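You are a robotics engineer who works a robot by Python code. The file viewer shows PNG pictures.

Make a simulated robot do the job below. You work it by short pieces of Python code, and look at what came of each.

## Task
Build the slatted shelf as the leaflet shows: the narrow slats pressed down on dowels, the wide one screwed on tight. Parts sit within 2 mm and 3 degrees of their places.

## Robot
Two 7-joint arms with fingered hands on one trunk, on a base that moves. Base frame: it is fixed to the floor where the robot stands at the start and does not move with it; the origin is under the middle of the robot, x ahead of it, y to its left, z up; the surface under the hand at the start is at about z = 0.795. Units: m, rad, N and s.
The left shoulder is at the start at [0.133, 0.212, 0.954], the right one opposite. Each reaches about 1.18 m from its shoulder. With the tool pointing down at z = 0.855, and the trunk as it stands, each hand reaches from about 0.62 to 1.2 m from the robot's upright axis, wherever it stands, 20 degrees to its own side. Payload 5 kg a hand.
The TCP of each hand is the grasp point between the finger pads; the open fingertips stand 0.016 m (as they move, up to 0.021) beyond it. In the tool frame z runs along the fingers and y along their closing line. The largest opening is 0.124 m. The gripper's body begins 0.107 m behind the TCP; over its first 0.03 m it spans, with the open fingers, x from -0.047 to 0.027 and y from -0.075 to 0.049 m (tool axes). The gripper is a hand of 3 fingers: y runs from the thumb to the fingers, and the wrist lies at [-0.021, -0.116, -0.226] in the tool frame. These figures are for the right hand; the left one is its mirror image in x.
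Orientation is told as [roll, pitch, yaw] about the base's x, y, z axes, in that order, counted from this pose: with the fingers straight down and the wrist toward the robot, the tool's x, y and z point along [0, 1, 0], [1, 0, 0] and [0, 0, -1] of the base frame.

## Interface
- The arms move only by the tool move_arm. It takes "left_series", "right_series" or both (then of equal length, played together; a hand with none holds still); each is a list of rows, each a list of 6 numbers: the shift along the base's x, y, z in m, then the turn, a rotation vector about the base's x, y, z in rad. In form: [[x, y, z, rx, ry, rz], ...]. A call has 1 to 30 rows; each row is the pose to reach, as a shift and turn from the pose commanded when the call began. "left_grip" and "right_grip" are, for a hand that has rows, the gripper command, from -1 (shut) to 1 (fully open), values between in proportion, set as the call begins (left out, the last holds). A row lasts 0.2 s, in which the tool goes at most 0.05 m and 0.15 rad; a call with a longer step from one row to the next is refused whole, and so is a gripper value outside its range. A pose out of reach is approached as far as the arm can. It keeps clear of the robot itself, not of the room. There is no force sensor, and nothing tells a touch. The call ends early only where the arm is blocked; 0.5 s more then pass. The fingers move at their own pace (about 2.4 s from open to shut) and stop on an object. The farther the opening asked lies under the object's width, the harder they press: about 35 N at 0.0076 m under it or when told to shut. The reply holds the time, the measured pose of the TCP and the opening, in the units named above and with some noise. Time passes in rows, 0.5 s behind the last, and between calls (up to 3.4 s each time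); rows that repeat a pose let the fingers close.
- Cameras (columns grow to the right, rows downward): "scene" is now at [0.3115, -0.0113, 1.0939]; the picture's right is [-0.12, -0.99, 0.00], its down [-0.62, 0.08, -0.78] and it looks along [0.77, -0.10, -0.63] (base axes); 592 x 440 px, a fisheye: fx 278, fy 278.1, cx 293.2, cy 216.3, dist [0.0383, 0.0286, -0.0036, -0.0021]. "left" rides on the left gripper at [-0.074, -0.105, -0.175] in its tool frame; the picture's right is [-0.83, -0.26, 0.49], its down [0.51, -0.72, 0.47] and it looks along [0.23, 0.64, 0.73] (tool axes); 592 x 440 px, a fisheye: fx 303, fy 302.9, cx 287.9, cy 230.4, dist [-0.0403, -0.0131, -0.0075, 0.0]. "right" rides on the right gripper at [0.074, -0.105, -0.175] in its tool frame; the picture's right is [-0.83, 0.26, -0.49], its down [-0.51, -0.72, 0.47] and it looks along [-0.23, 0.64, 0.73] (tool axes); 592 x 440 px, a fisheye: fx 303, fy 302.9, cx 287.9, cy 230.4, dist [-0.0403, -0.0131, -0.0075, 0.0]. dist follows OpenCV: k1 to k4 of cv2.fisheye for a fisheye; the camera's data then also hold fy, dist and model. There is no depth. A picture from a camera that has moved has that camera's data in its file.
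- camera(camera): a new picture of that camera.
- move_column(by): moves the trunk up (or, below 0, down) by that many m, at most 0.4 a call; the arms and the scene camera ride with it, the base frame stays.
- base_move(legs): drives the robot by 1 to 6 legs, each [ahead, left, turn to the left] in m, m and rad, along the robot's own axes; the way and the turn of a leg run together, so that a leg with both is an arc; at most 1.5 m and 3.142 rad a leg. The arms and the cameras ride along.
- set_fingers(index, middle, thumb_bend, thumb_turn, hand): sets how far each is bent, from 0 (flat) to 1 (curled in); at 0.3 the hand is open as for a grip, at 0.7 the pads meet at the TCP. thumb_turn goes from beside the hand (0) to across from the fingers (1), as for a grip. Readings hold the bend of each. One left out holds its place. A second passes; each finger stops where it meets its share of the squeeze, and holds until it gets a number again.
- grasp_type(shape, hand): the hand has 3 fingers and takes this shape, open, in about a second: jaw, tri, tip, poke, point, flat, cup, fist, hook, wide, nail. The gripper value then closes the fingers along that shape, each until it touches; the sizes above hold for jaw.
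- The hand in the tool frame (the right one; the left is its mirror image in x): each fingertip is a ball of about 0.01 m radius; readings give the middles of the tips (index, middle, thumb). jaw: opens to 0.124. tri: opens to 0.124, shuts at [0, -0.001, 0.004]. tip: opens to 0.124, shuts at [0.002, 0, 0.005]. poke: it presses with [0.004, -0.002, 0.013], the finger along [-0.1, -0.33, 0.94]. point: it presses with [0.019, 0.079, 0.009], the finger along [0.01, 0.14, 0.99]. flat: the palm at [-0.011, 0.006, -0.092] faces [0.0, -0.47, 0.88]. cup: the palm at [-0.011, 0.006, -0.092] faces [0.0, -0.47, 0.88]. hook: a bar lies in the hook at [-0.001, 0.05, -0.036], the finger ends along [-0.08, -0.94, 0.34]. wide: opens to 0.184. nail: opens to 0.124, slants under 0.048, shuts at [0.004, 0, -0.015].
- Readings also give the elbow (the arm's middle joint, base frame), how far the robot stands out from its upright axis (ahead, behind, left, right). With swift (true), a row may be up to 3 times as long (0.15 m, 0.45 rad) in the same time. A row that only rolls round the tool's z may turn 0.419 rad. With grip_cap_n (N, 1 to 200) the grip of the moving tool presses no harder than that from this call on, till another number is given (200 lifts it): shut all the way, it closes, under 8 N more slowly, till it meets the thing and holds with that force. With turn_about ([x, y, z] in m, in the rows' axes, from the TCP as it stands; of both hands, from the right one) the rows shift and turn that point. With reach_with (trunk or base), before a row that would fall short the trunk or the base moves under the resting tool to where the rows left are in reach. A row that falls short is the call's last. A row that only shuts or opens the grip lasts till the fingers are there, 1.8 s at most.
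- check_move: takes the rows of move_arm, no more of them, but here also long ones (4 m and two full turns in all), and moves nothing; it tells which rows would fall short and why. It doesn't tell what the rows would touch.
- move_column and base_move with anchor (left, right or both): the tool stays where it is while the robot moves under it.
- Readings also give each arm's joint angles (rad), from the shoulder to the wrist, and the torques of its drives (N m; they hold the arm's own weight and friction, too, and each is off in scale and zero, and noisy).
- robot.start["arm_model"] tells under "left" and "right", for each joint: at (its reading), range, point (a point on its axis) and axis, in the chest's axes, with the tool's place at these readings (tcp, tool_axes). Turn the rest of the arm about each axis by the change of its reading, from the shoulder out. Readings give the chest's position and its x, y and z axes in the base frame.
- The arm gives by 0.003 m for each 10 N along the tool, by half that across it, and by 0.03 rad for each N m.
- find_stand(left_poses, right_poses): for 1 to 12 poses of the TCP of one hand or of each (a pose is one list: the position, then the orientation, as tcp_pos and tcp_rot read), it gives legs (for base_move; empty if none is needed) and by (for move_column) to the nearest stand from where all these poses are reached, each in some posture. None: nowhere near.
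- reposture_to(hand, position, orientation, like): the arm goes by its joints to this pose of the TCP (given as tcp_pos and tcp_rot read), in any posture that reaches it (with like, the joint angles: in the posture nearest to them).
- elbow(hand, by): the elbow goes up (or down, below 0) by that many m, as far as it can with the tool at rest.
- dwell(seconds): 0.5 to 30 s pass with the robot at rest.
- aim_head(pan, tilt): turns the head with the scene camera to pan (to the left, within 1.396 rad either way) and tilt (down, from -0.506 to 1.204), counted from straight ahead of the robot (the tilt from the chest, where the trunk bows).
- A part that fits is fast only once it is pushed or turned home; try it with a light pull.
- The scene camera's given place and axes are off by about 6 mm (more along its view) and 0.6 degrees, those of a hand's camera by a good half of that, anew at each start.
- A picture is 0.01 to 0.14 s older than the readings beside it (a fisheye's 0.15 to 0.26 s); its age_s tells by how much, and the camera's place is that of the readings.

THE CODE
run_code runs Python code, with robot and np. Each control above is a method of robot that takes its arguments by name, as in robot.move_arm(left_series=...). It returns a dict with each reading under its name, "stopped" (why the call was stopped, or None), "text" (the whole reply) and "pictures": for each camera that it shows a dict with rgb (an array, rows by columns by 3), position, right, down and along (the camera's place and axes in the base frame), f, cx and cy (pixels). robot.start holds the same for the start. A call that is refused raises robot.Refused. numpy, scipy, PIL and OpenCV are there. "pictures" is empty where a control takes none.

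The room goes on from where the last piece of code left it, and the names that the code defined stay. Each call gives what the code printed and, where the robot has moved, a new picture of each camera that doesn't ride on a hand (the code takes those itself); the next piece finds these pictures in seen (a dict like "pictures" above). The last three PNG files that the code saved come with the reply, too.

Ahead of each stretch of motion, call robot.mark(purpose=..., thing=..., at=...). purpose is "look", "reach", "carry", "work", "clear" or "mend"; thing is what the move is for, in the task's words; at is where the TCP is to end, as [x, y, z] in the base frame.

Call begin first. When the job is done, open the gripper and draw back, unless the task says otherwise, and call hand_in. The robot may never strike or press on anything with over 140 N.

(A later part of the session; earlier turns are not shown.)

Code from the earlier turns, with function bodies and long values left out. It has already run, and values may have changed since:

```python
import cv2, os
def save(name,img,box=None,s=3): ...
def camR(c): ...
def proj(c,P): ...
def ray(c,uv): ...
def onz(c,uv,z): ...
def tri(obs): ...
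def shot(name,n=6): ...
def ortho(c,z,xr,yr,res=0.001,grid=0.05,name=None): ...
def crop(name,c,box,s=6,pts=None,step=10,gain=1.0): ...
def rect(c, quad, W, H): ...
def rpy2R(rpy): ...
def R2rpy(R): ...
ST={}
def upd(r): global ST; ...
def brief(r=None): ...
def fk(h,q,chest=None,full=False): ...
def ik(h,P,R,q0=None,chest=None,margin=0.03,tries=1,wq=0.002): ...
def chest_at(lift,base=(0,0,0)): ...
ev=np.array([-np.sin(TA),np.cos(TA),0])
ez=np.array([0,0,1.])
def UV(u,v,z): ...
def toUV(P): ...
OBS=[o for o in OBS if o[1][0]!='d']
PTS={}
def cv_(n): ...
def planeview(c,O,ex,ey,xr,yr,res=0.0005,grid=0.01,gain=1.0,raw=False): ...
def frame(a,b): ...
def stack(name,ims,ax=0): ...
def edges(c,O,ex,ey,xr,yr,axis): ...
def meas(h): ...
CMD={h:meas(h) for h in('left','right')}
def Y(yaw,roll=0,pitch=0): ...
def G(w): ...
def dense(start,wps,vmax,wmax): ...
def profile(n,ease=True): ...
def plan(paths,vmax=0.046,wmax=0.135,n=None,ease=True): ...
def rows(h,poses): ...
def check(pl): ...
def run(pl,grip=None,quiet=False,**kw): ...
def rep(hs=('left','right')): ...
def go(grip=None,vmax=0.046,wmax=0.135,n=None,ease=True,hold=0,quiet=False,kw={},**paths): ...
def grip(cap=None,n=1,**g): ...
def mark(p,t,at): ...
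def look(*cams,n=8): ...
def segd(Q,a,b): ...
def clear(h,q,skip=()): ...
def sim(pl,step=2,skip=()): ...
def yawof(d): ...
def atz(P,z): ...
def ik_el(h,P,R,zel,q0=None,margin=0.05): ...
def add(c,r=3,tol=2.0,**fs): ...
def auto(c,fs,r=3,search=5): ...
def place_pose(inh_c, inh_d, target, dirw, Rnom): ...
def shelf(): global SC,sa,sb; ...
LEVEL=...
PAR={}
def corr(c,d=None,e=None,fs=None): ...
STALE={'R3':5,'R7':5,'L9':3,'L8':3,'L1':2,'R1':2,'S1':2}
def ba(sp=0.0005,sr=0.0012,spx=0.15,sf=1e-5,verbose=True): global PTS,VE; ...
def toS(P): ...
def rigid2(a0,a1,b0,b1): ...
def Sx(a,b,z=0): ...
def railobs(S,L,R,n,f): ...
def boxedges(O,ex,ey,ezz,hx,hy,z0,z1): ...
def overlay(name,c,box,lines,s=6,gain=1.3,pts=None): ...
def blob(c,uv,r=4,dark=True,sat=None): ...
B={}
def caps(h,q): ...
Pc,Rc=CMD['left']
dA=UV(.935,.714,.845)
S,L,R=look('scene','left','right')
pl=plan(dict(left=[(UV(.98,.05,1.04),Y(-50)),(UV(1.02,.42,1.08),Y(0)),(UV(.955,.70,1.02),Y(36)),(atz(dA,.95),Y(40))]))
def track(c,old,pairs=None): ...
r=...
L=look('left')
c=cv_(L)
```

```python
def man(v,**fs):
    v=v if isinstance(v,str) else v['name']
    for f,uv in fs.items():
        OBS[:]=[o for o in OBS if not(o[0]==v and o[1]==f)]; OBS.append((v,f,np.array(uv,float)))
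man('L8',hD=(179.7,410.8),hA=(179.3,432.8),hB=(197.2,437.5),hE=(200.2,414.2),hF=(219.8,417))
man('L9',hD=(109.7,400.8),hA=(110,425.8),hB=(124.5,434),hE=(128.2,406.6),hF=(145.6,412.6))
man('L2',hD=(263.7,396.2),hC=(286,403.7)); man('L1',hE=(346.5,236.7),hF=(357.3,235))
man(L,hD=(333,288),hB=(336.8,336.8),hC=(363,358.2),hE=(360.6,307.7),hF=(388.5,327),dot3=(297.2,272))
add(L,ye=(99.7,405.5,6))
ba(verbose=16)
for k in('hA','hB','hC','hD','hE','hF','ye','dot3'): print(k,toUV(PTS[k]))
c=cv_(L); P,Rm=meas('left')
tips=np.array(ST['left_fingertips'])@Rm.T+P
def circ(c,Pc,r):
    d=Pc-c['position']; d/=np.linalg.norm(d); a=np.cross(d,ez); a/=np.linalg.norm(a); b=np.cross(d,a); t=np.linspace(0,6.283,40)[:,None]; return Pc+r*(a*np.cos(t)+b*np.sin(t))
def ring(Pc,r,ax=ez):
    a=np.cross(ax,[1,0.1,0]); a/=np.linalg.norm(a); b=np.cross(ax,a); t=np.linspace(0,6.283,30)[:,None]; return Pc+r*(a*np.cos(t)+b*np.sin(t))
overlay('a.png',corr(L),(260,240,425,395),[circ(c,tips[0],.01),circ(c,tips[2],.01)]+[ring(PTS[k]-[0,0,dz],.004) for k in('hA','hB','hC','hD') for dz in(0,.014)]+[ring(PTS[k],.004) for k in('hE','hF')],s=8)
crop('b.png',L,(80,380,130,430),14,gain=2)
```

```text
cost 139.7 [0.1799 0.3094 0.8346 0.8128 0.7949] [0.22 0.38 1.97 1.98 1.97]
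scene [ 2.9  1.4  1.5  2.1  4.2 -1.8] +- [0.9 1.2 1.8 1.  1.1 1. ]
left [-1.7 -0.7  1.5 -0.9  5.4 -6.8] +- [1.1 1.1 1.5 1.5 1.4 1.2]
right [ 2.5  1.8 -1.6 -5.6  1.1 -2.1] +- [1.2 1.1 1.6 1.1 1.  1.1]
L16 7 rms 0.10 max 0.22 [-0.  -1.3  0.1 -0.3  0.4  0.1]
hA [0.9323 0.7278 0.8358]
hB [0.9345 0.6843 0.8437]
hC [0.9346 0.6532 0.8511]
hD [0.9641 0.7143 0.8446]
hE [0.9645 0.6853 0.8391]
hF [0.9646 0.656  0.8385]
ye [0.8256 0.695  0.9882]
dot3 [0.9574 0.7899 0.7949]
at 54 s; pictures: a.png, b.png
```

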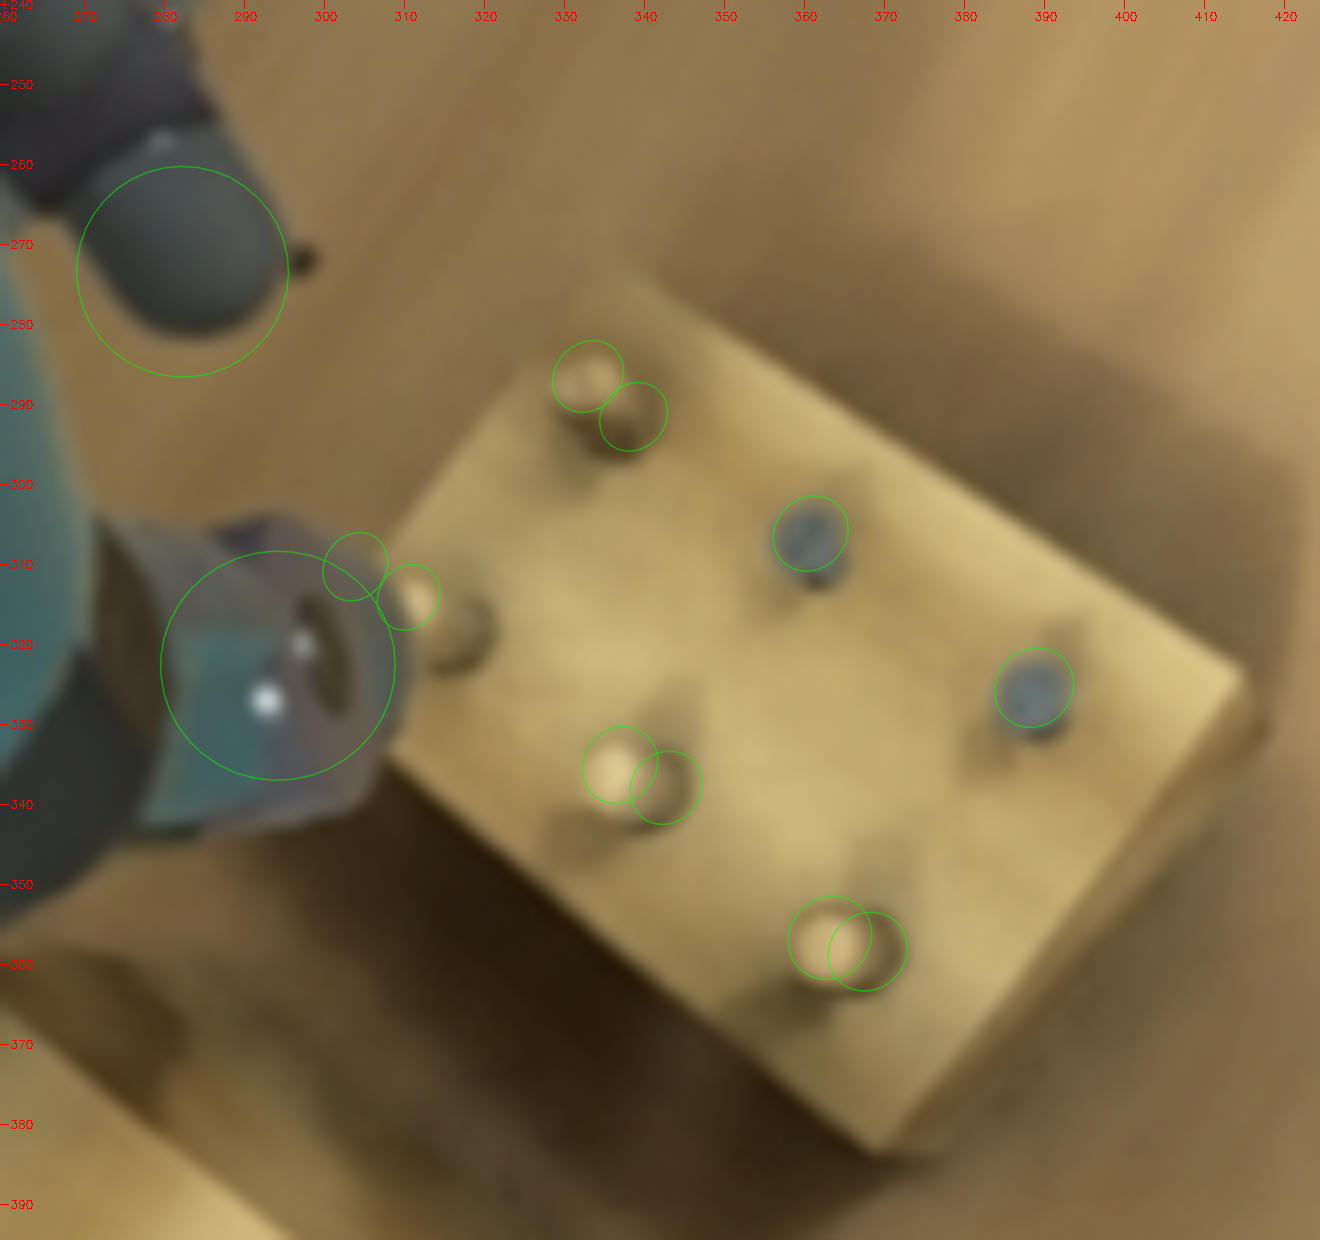

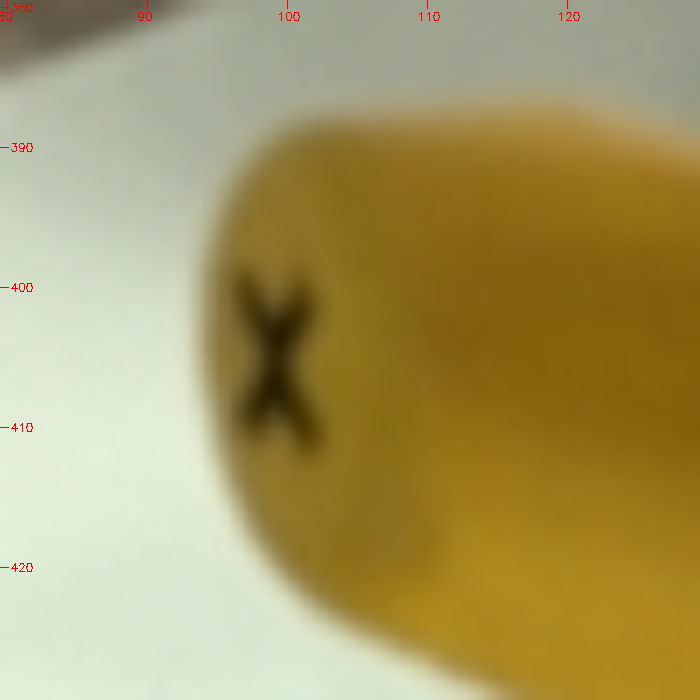

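```python
OBS[:]=[o for o in OBS if o[1] not in('hA',)]
c=corr(L); 
H={k:onz(c,np.array(uv),z) for k,uv,z in[('A',(310.3,315.6),.8445),('B',(336.8,336.8),.8445),('C',(363,358.2),.8445),('D',(333,288),.8445),('E',(360.6,307.7),.839),('F',(388.5,327),.839)]}
for k in H: print(k,toUV(H[k]))
def fine(h,P,R=None,tol=0.0005,it=2,axes=(1,1,1),gain=0.8):
    # trim the command until the measured TCP is at P
    for i in range(it):
        e=(P-meas(h)[0])*np.array(axes)
        if np.linalg.norm(e)<tol: break
        Rn=CMD[h][1]
        run({h:[(CMD[h][0]+gain*e,Rn)]},quiet=True)
    print('fine',h,np.round(toUV(meas(h)[0]-P)*1000,2),'n',i)
PIN=np.array([-.001,-.0003,0])
Rg=Y(40); Pg=atz(H['A']-Rg@PIN,.8455)
r=go(left=[(Pg+[0,0,.002],Rg)],vmax=.018,hold=1)
L=look('left'); c=corr(L)
P,Rm=meas('left'); print('tool err',(Pg-P)@Rm)
overlay('a.png',c,(240,230,400,380),[ring(H[k]-[0,0,dz],.004) for k in 'ABCD' for dz in(0,.014)]+[ring(H[k],.004) for k in 'EF'],s=8)
```

```text
A [0.9331 0.7145 0.8445]
B [0.9334 0.6832 0.8445]
C [0.933  0.6545 0.8445]
D [0.9631 0.7135 0.8445]
E [0.9633 0.6846 0.839 ]
F [0.9635 0.6552 0.839 ]
left t 55.7 uv [0.9335 0.7145 0.8479] rpy [ 0.06  0.17 39.88] err mm [ 1.1 -0.7  0.4] mrad [-2.2  2.3 -2.1] w 0.024 
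   q [ 2.267  1.101 -2.101  1.424  1.018 -1.086  1.531] elbow uv [0.4454 0.6536 1.2236] tq [49.62 -7.3  25.12 -3.21 -1.14  0.3   0.37]
['L17']
tool err [0.0013 0.0001 0.0024]
at 56 s; pictures: scene, a.png
```

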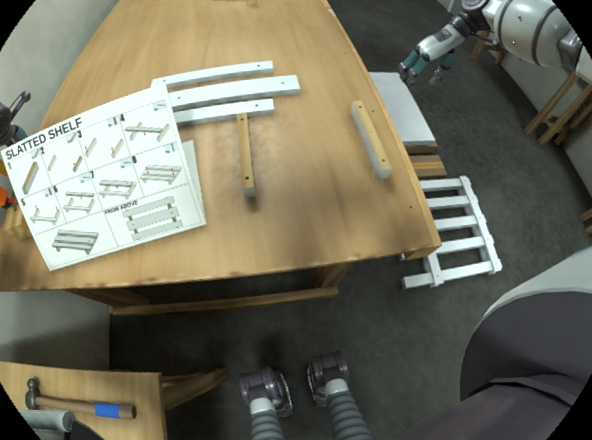

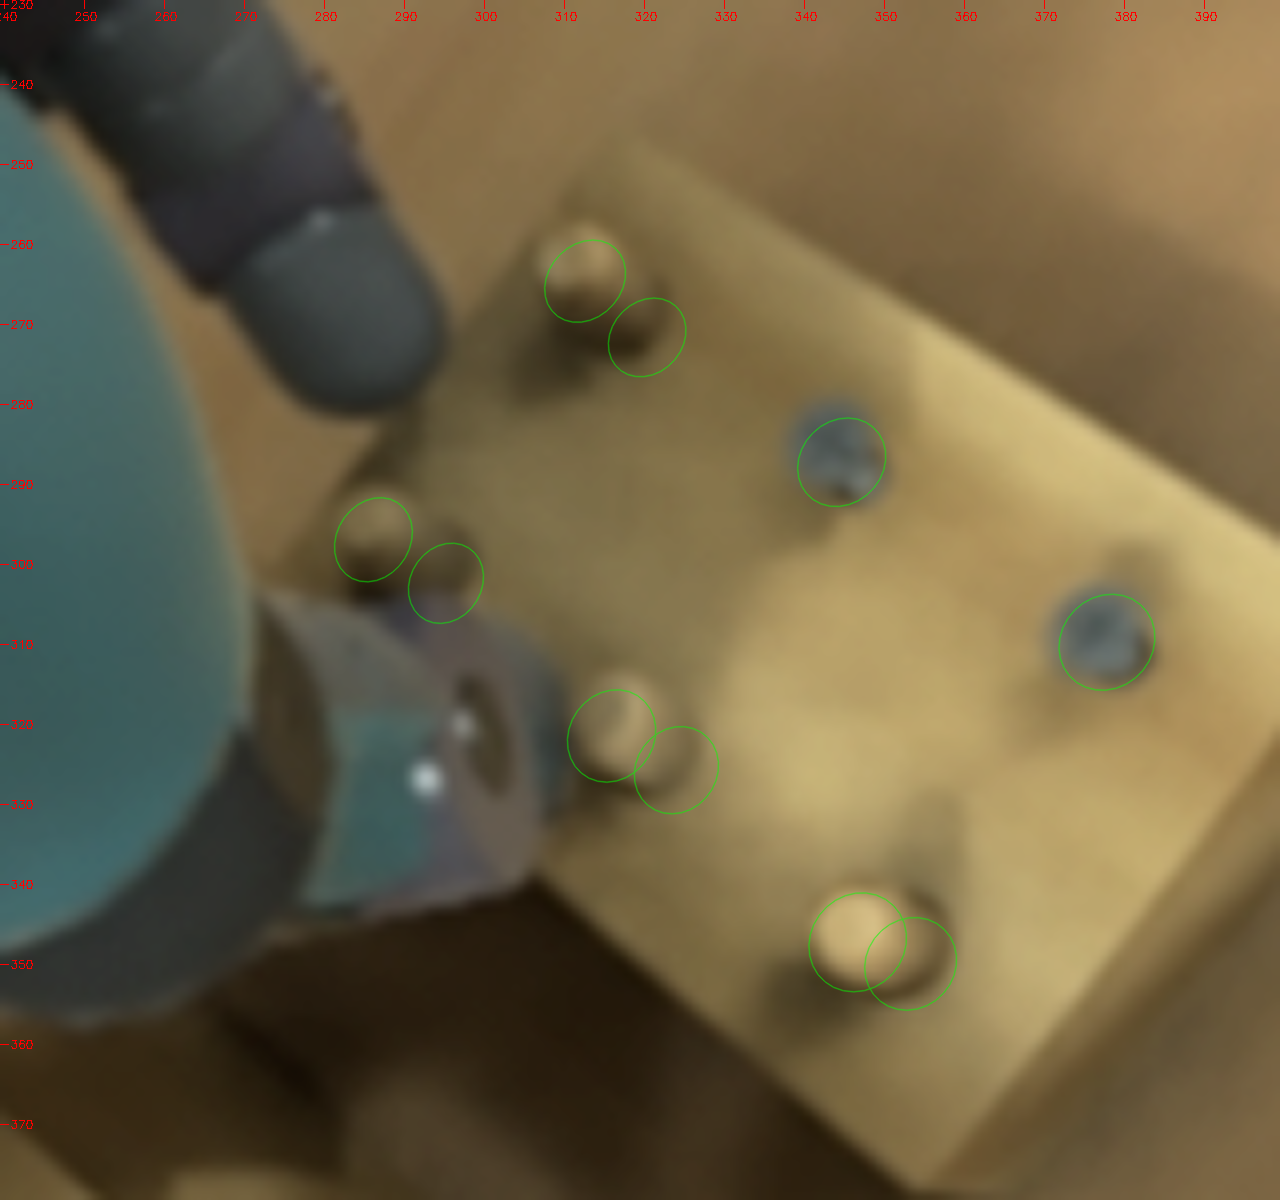

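```python
STALE['L16']=3
man(L,hD=(311.8,262.3),hC=(346,346),hE=(343.6,285),hF=(376.8,308.5))
H={k:onz(c,np.array(uv),z) for k,uv,z in[('A',(286,295.3),.8445),('B',(316.7,319.3),.8445),('C',(346,346),.8445),('D',(311.8,262.3),.8445),('E',(343.6,285),.839),('F',(376.8,308.5),.839)]}
for k in H: print(k,toUV(H[k]))
Pg=atz(H['A']-Rm@PIN,.8452); e=Pg-P; print(e@Rm)
r=go(left=[(CMD['left'][0]+e,CMD['left'][1])],n=1)
fine('left',Pg,tol=.0008,it=1)
r=grip(cap=10,left=-1); print(ST['left_fingertips'],ST['left_bend'])
L=look('left'); c=corr(L)
overlay('a.png',c,(240,230,400,380),[ring(H[k]-[0,0,dz],.004) for k in 'ABCD' for dz in(0,)]+[ring(H[k],.004) for k in 'EF'],s=8,gain=1.6)
```

```text
A [0.934  0.7155 0.8445]
B [0.9349 0.6838 0.8445]
C [0.9334 0.6554 0.8445]
D [0.9642 0.7153 0.8445]
E [0.9642 0.6864 0.839 ]
F [0.9638 0.6563 0.839 ]
[0.001  0.0013 0.0027]
left t 58.7 uv [0.9325 0.716  0.8491] rpy [-0.06  0.29 39.88] err mm [ 0.4 -0.8  4.3] mrad [-4.9  1.5 -2.1] w 0.0243 
   q [ 2.264  1.103 -2.101  1.422  1.019 -1.082  1.529] elbow uv [0.4431 0.6566 1.225 ] tq [45.32 -7.73 22.39 -3.85 -0.87  0.17  0.22]
fine left [0.21 0.67 2.3 ] n 0
left t 60.5 uv [0.9337 0.7158 0.849 ] rpy [-0.29  0.29 39.88] err mm [ 1.1 -1.2  7.3] mrad [-6.8 -2.1 -2.1] w 0.016 
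   q [ 2.262  1.101 -2.098  1.419  1.021 -1.08   1.527] elbow uv [0.4471 0.6518 1.2215] tq [40.59 -5.96 18.23 -4.67 -1.14 -0.08  0.23]
[[-0.0019, 0.0207, 0.0051], [0.0134, -0.0031, -0.0571], [0.0007, -0.0161, 0.0036]] [0.62, 0.93, 0.67, 1.0]
['L18']
at 60 s; pictures: scene, a.png
```

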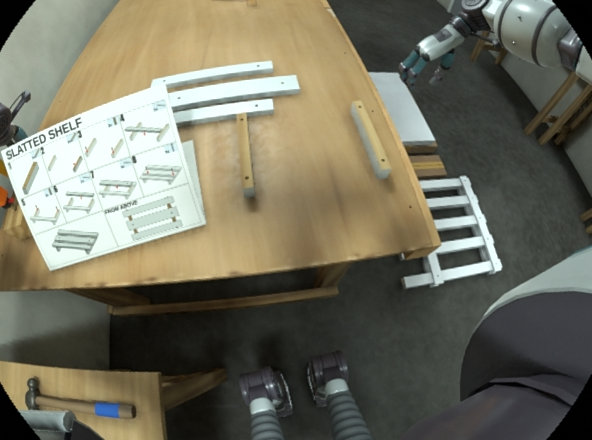

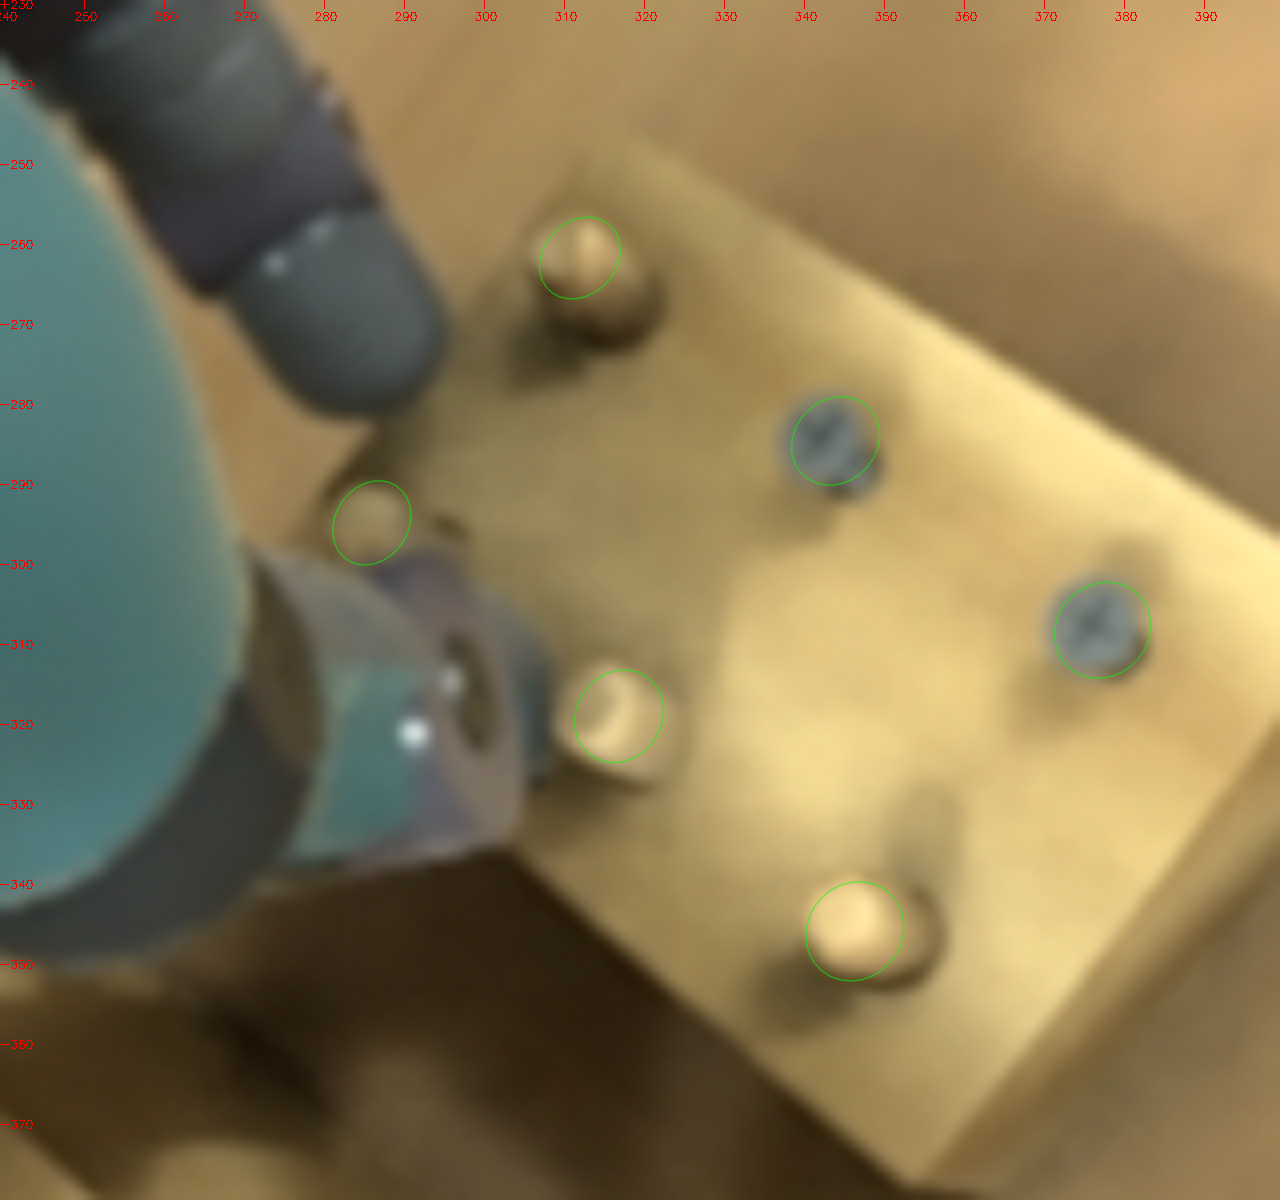

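```python
Pc,Rc=CMD['left']
r=go(left=[(atz(Pc,.8495),Rc)],n=2,hold=2); print(ST['left_fingertips'],ST['left_bend'])
L=look('left'); c=corr(L)
overlay('a.png',c,(240,230,400,380),[ring(H[k]-[0,0,dz],.004) for k in 'ABCD' for dz in(0,)]+[ring(H[k],.004) for k in 'EF'],s=8,gain=1.6)
```

```text
left t 61.8 uv [0.9335 0.7162 0.8503] rpy [ 0.06  0.   39.88] err mm [ 0.8 -0.8  0.8] mrad [ 0.5  0.9 -2.1] w 0.0111 
   q [ 2.248  1.105 -2.082  1.428  1.004 -1.093  1.531] elbow uv [0.4441 0.6549 1.224 ] tq [48.98 -7.63 24.08 -3.91 -1.16  0.21  0.32]
[[-0.0029, 0.015, 0.004], [0.0131, -0.0044, -0.0644], [-0.0013, -0.0067, 0.0019]] [0.67, 0.97, 0.72, 1.0]
['L19']
at 63 s; pictures: scene, a.png
```

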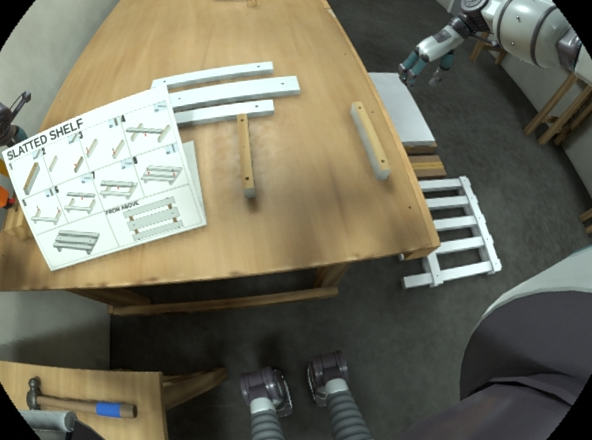

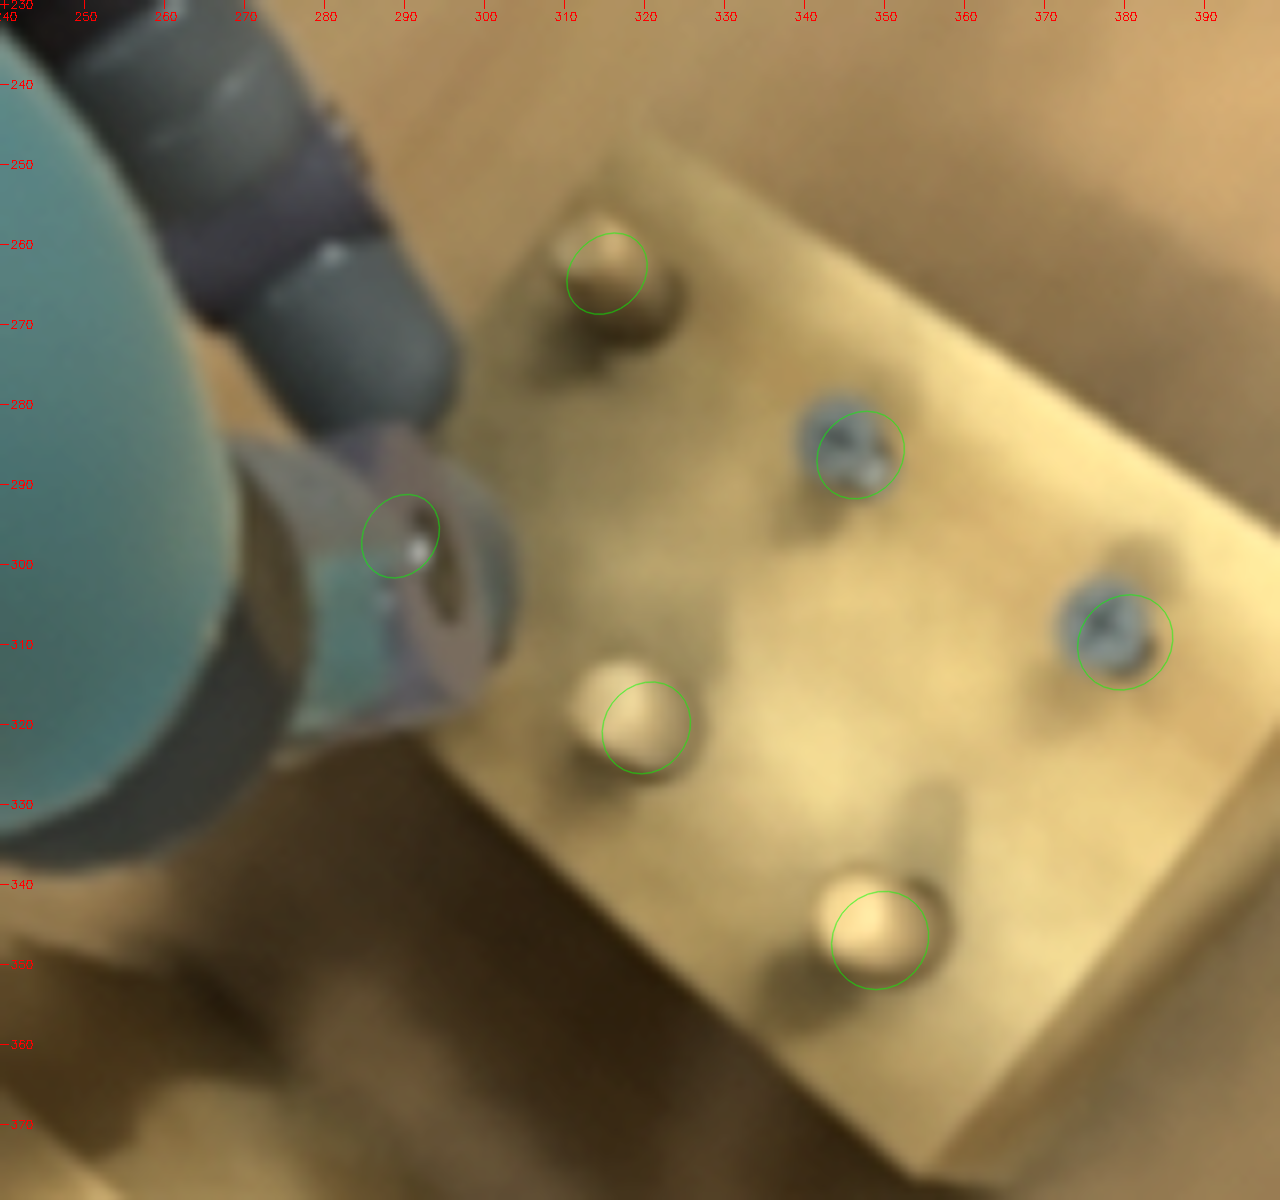

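```python
Pc,Rc=CMD['left']
mark('carry','dowel',PTS['bN']+[0,0,.02])
r=go(left=[(Pc+[0,0,.010],Rc)],vmax=.005,hold=1); print(ST['left_fingertips'],ST['left_bend'])
L,R=look('left','right'); c=corr(L)
overlay('a.png',c,(240,230,400,380),[ring(H[k]-[0,0,dz],.004) for k in 'ABCD' for dz in(0,.012)]+[ring(H[k],.004) for k in 'EF'],s=8,gain=1.6)
crop('b.png',R,(355,25,405,75),14,gain=2)
```

```text
left t 64.1 uv [0.934  0.7169 0.8595] rpy [ 0.06  0.   39.88] err mm [ 1.3 -0.1  0. ] mrad [ 0.5  0.9 -2.1] w 0.0 
   q [ 2.299  1.101 -2.133  1.433  1.026 -1.087  1.531] elbow uv [0.4446 0.6557 1.2321] tq [ 48.83 -10.26  24.66  -4.1   -1.09   0.17   0.34]
[[-0.0034, 0.0151, 0.0061], [0.0126, -0.0034, -0.0577], [-0.0001, -0.0069, 0.0038]] [0.65, 0.93, 0.7, 1.0]
['L20', 'R20']
at 64 s; pictures: scene, a.png, b.png
```

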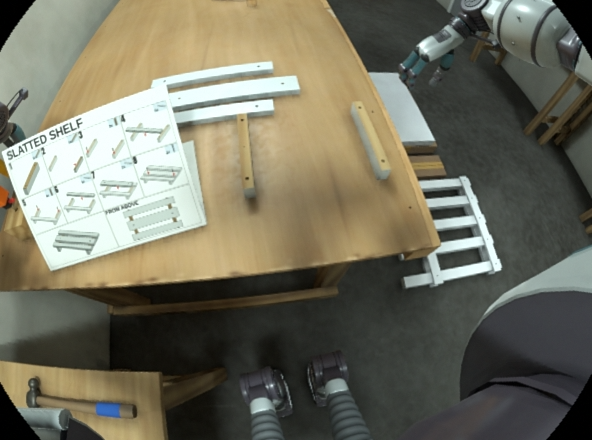

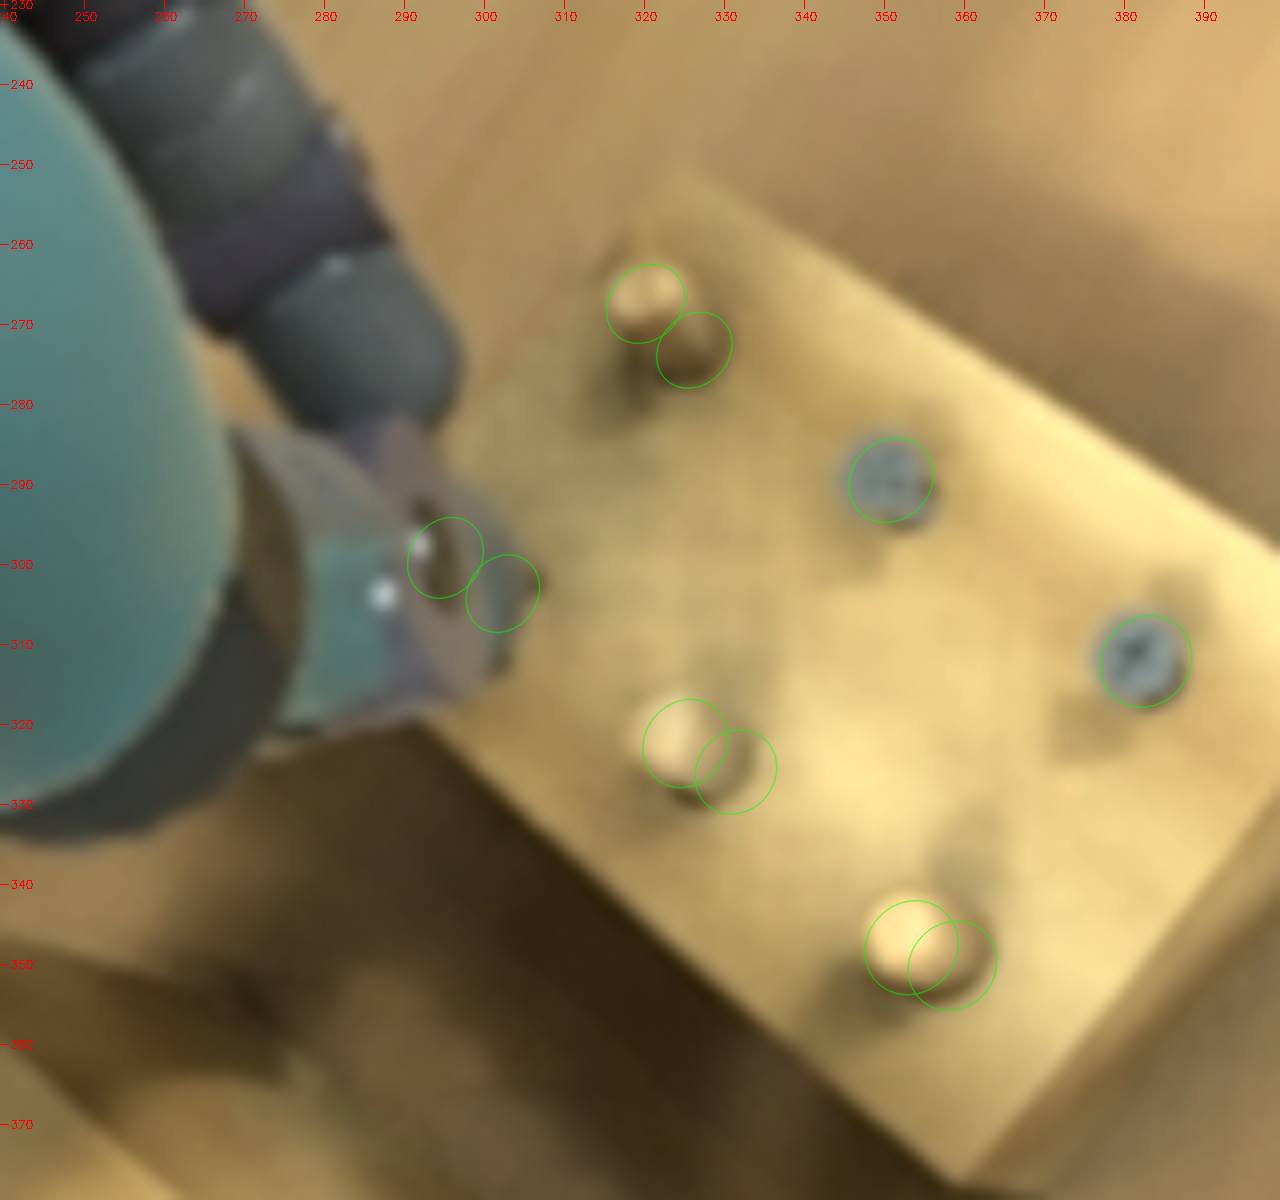

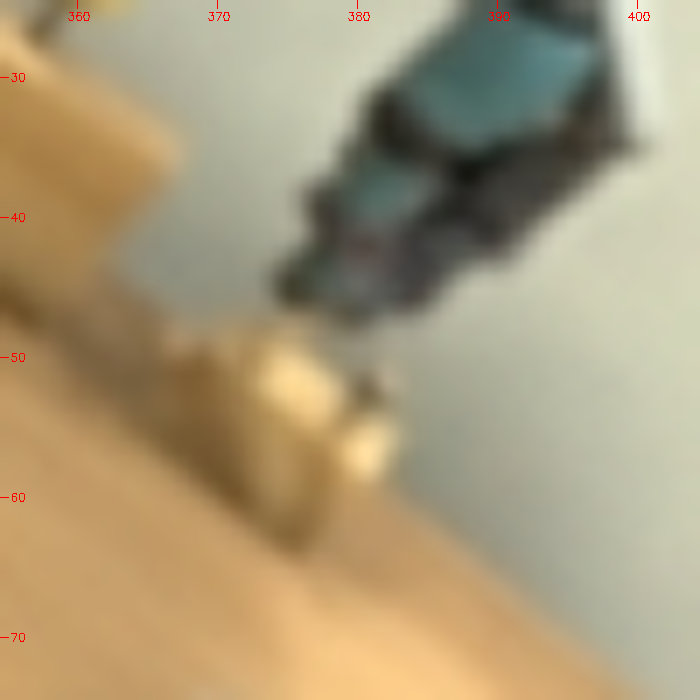

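```python
Pc,Rc=CMD['left']
r=go(left=[(Pc+[0,0,.03],Rc)],vmax=.009,hold=1); print(ST['left_fingertips'],ST['left_bend'])
L,R=look('left','right'); c=corr(L)
overlay('a.png',c,(250,240,410,390),[ring(H[k]-[0,0,dz],.004) for k in 'ABCD' for dz in(0,)]+[ring(H[k],.004) for k in 'EF'],s=8,gain=1.6)
crop('b.png',R,(355,15,405,75),14,gain=2)
```

```text
left t 65.7 uv [0.9328 0.718  0.89  ] rpy [ 0.06  0.   39.88] err mm [0.1 1.  0.5] mrad [ 0.5  0.9 -2.1] w 0.0 
   q [ 2.328  1.115 -2.105  1.445  1.04  -1.131  1.492] elbow uv [0.4363 0.6544 1.2428] tq [ 49.8  -10.15  25.19  -3.77  -1.18   0.21   0.34]
[[-0.0032, 0.0081, 0.0059], [0.0129, -0.0043, -0.0706], [-0.0005, -0.0056, 0.0024]] [0.68, 1.0, 0.7, 1.0]
['L21', 'R21']
at 67 s; pictures: scene, a.png, b.png
```

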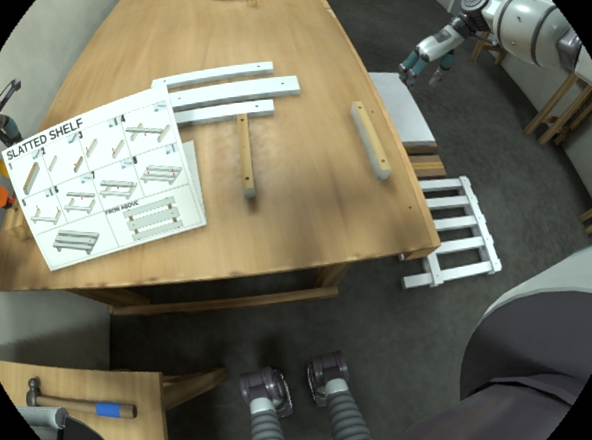

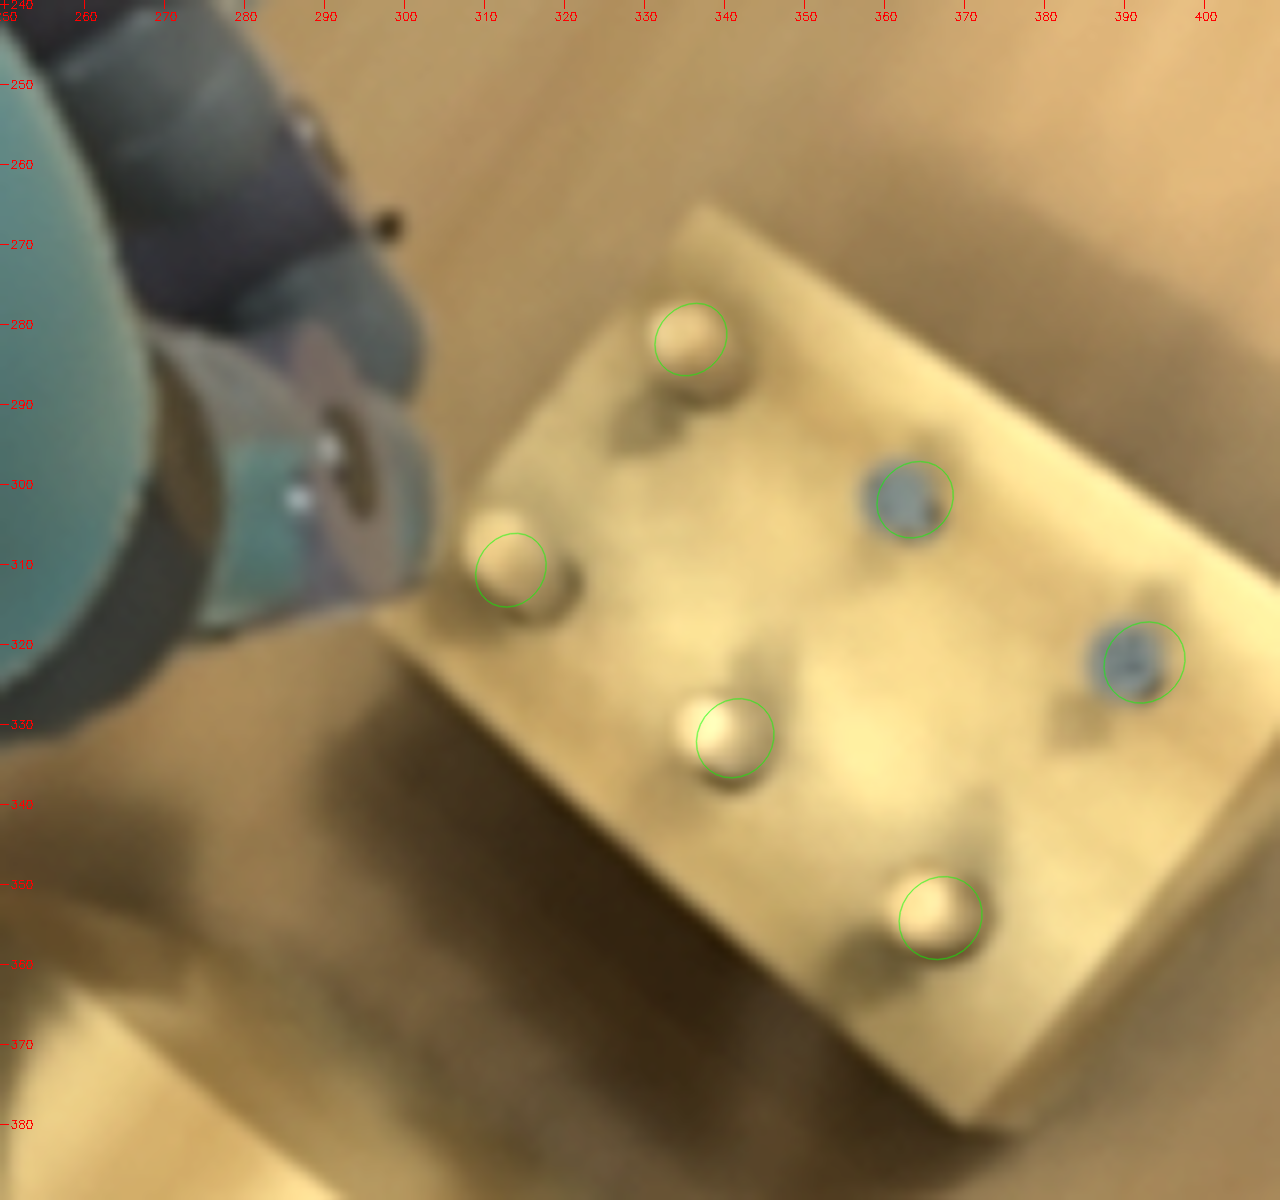

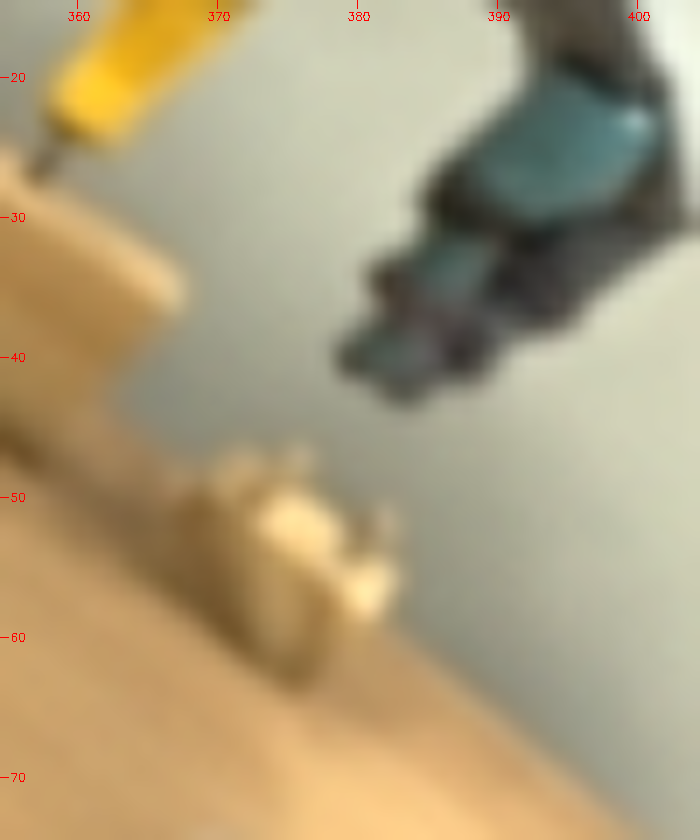

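```python
mark('mend','dowel',atz(H['A'],.835))
r=upd(robot.grasp_type(shape='nail',hand='left')); print(r['left_fingertips'],r['left_bend'],r['left_width'])
Pc,Rc=CMD['left']
r=go(left=[(Pc-[0,0,.02],Rc)],grip=dict(left=G(.02)),n=10); print(ST['left_fingertips'],ST['left_bend'],ST['left_shape'])
L,R=look('left','right'); c=corr(L)
P,Rm=meas('left'); tips=np.array(ST['left_fingertips'])@Rm.T+P
overlay('a.png',c,(220,210,400,380),[ring(H[k]-[0,0,dz],.004) for k in 'ABCD' for dz in(0,)]+[circ(c,tips[0],.01),circ(c,tips[2],.01)],s=7,gain=1.6)
crop('b.png',R,(355,15,405,75),14,gain=2)
```

```text
[[0.0001, 0.0689, 0.0041], [0.0127, -0.0047, -0.0606], [0.0006, -0.066, 0.0034]] [0.32, 0.94, 0.34, 0.98] 0.1109
left t 70.8 uv [0.9318 0.7173 0.8692] rpy [ 0.06  0.   39.88] err mm [-0.9  0.3 -0.3] mrad [ 0.5  0.9 -2.1] w 0.0229 
   q [ 2.295  1.112 -2.101  1.44   1.023 -1.11   1.513] elbow uv [0.4384 0.6557 1.2331] tq [ 49.41 -10.01  25.27  -3.98  -1.09   0.23   0.31]
[[-0.0052, 0.0199, -0.0144], [0.0132, -0.0054, -0.0578], [-0.0029, -0.0232, -0.0162]] [0.72, 0.93, 0.5, 1.0] nail
['L22', 'R22']
at 71 s; pictures: scene, a.png, b.png
```

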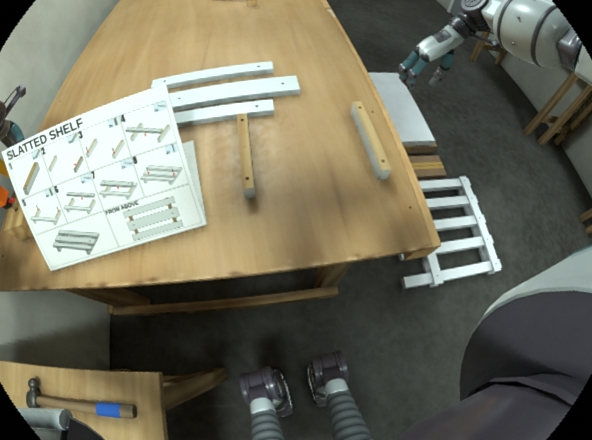

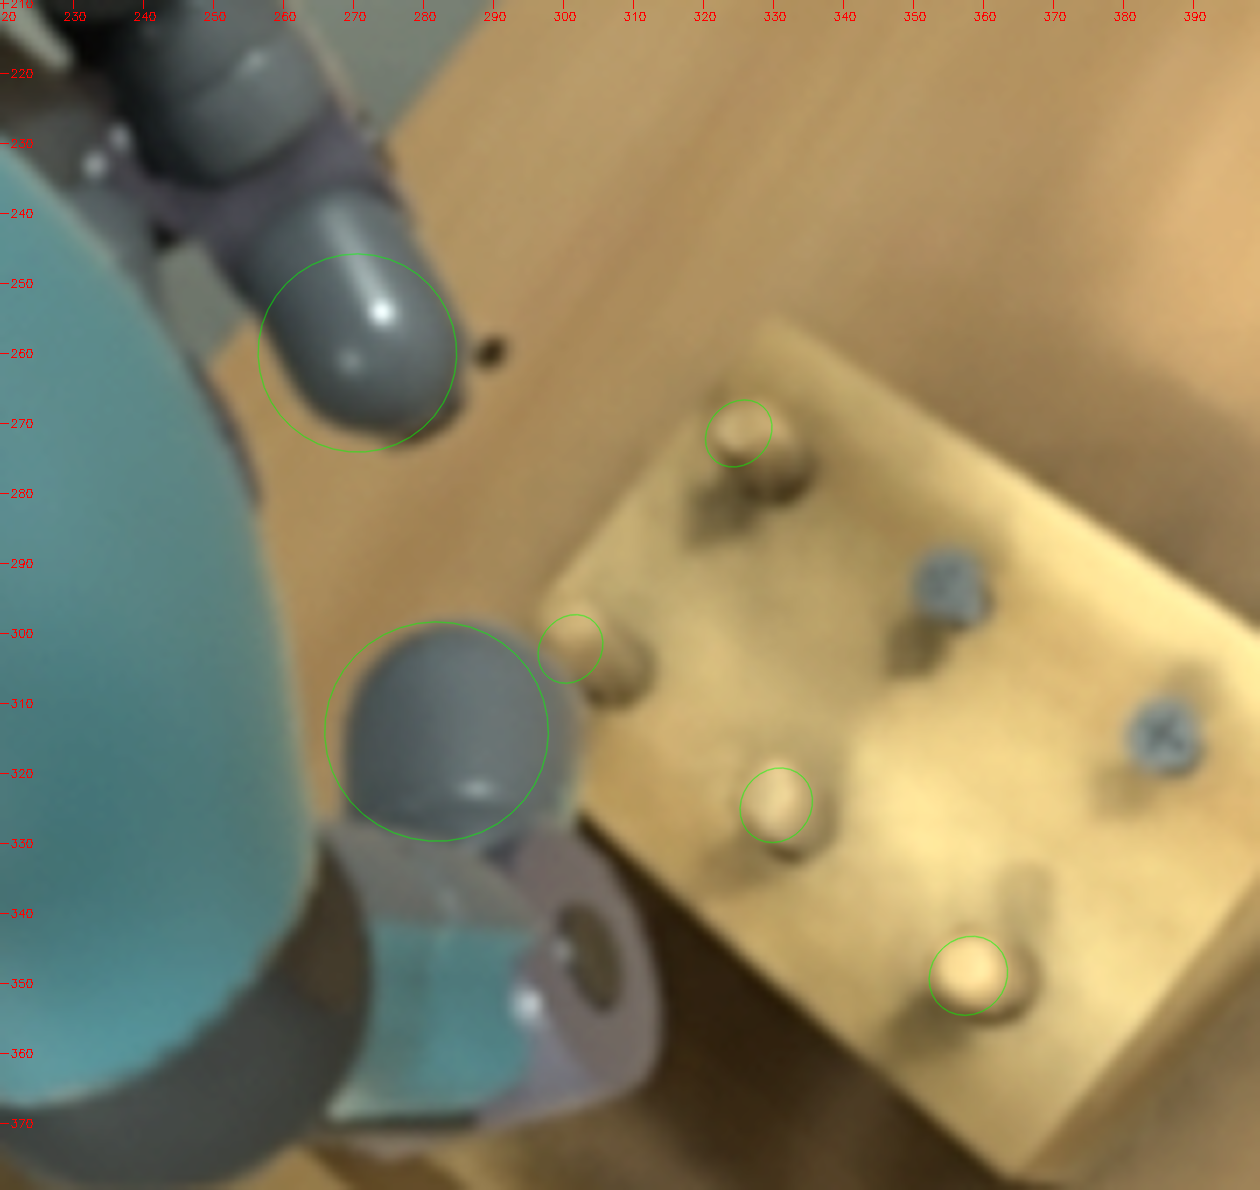

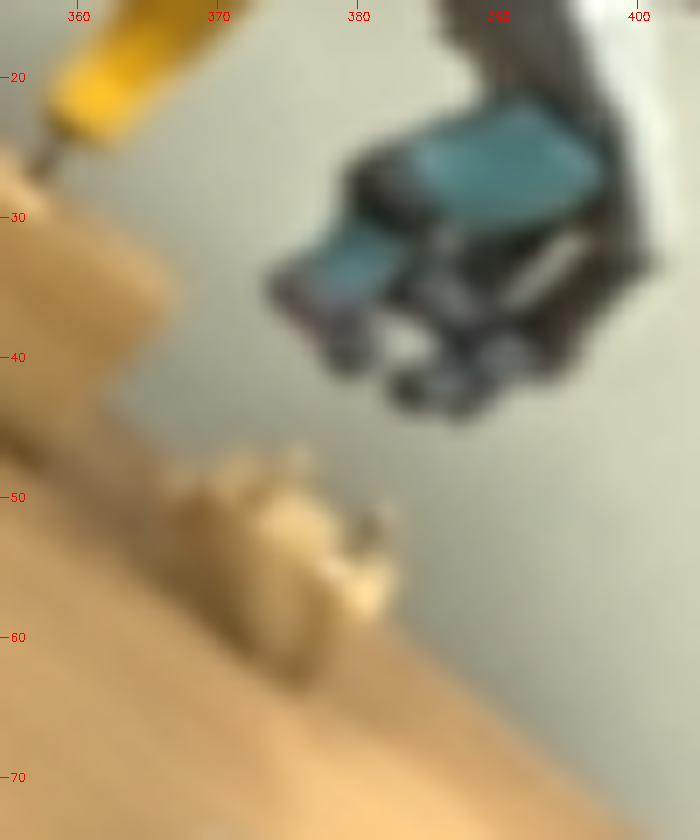

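```python
def toolpt(c,uv,zt,h='left'):
    P,Rm=np.array(c['st'][h+'_tcp_pos']),rpy2R(c['st'][h+'_tcp_rot']); d=ray(c,np.array(uv,float))@Rm; o=(c['position']-P)@Rm
    return o+d*(zt-o[2])/d[2]
print(toolpt(c,(273,260),-.0144),toolpt(c,(285,315),-.0162))
H['A']=onz(c,np.array([300,300.8]),.8445); print(toUV(H['A']))
PIN=np.array([-.0055,-.001,0]); P,Rm=meas('left')
Pg=atz(H['A']-Rm@PIN,.8325); off=CMD['left'][0]-P
r=go(left=[(atz(Pg,.86),Rc),(Pg,Rc)],vmax=.01,hold=2); print(ST['left_fingertips'])
L=look('left'); c=corr(L); P,Rm=meas('left'); print((Pg-P)@Rm)
overlay('a.png',c,(220,210,400,380),[ring(H[k]-[0,0,dz],.004) for k in 'ABCD' for dz in(0,)],s=7,gain=1.8,pts=[P+Rm@(PIN+[0,0,z]) for z in(-.0153,-.003)])
```

```text
[-0.007   0.0188 -0.0144] [-0.0048 -0.0248 -0.0162]
[0.9343 0.717  0.8445]
left t 72.4 uv [0.93   0.7228 0.8321] rpy [ 0.06  0.   39.88] err mm [ 0.   2.4 -0.4] mrad [ 0.5  0.9 -2.1] w 0.0202 
   q [ 2.227  1.103 -2.094  1.412  0.997 -1.061  1.543] elbow uv [0.4481 0.6513 1.2203] tq [50.16 -5.86 24.51 -3.4  -1.11  0.14  0.31]
[[-0.0052, 0.0199, -0.0144], [0.0132, -0.0054, -0.0578], [-0.0031, -0.0214, -0.0166]]
['L23']
[-0.0011 -0.0021 -0.0004]
at 72 s; pictures: scene, a.png
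```

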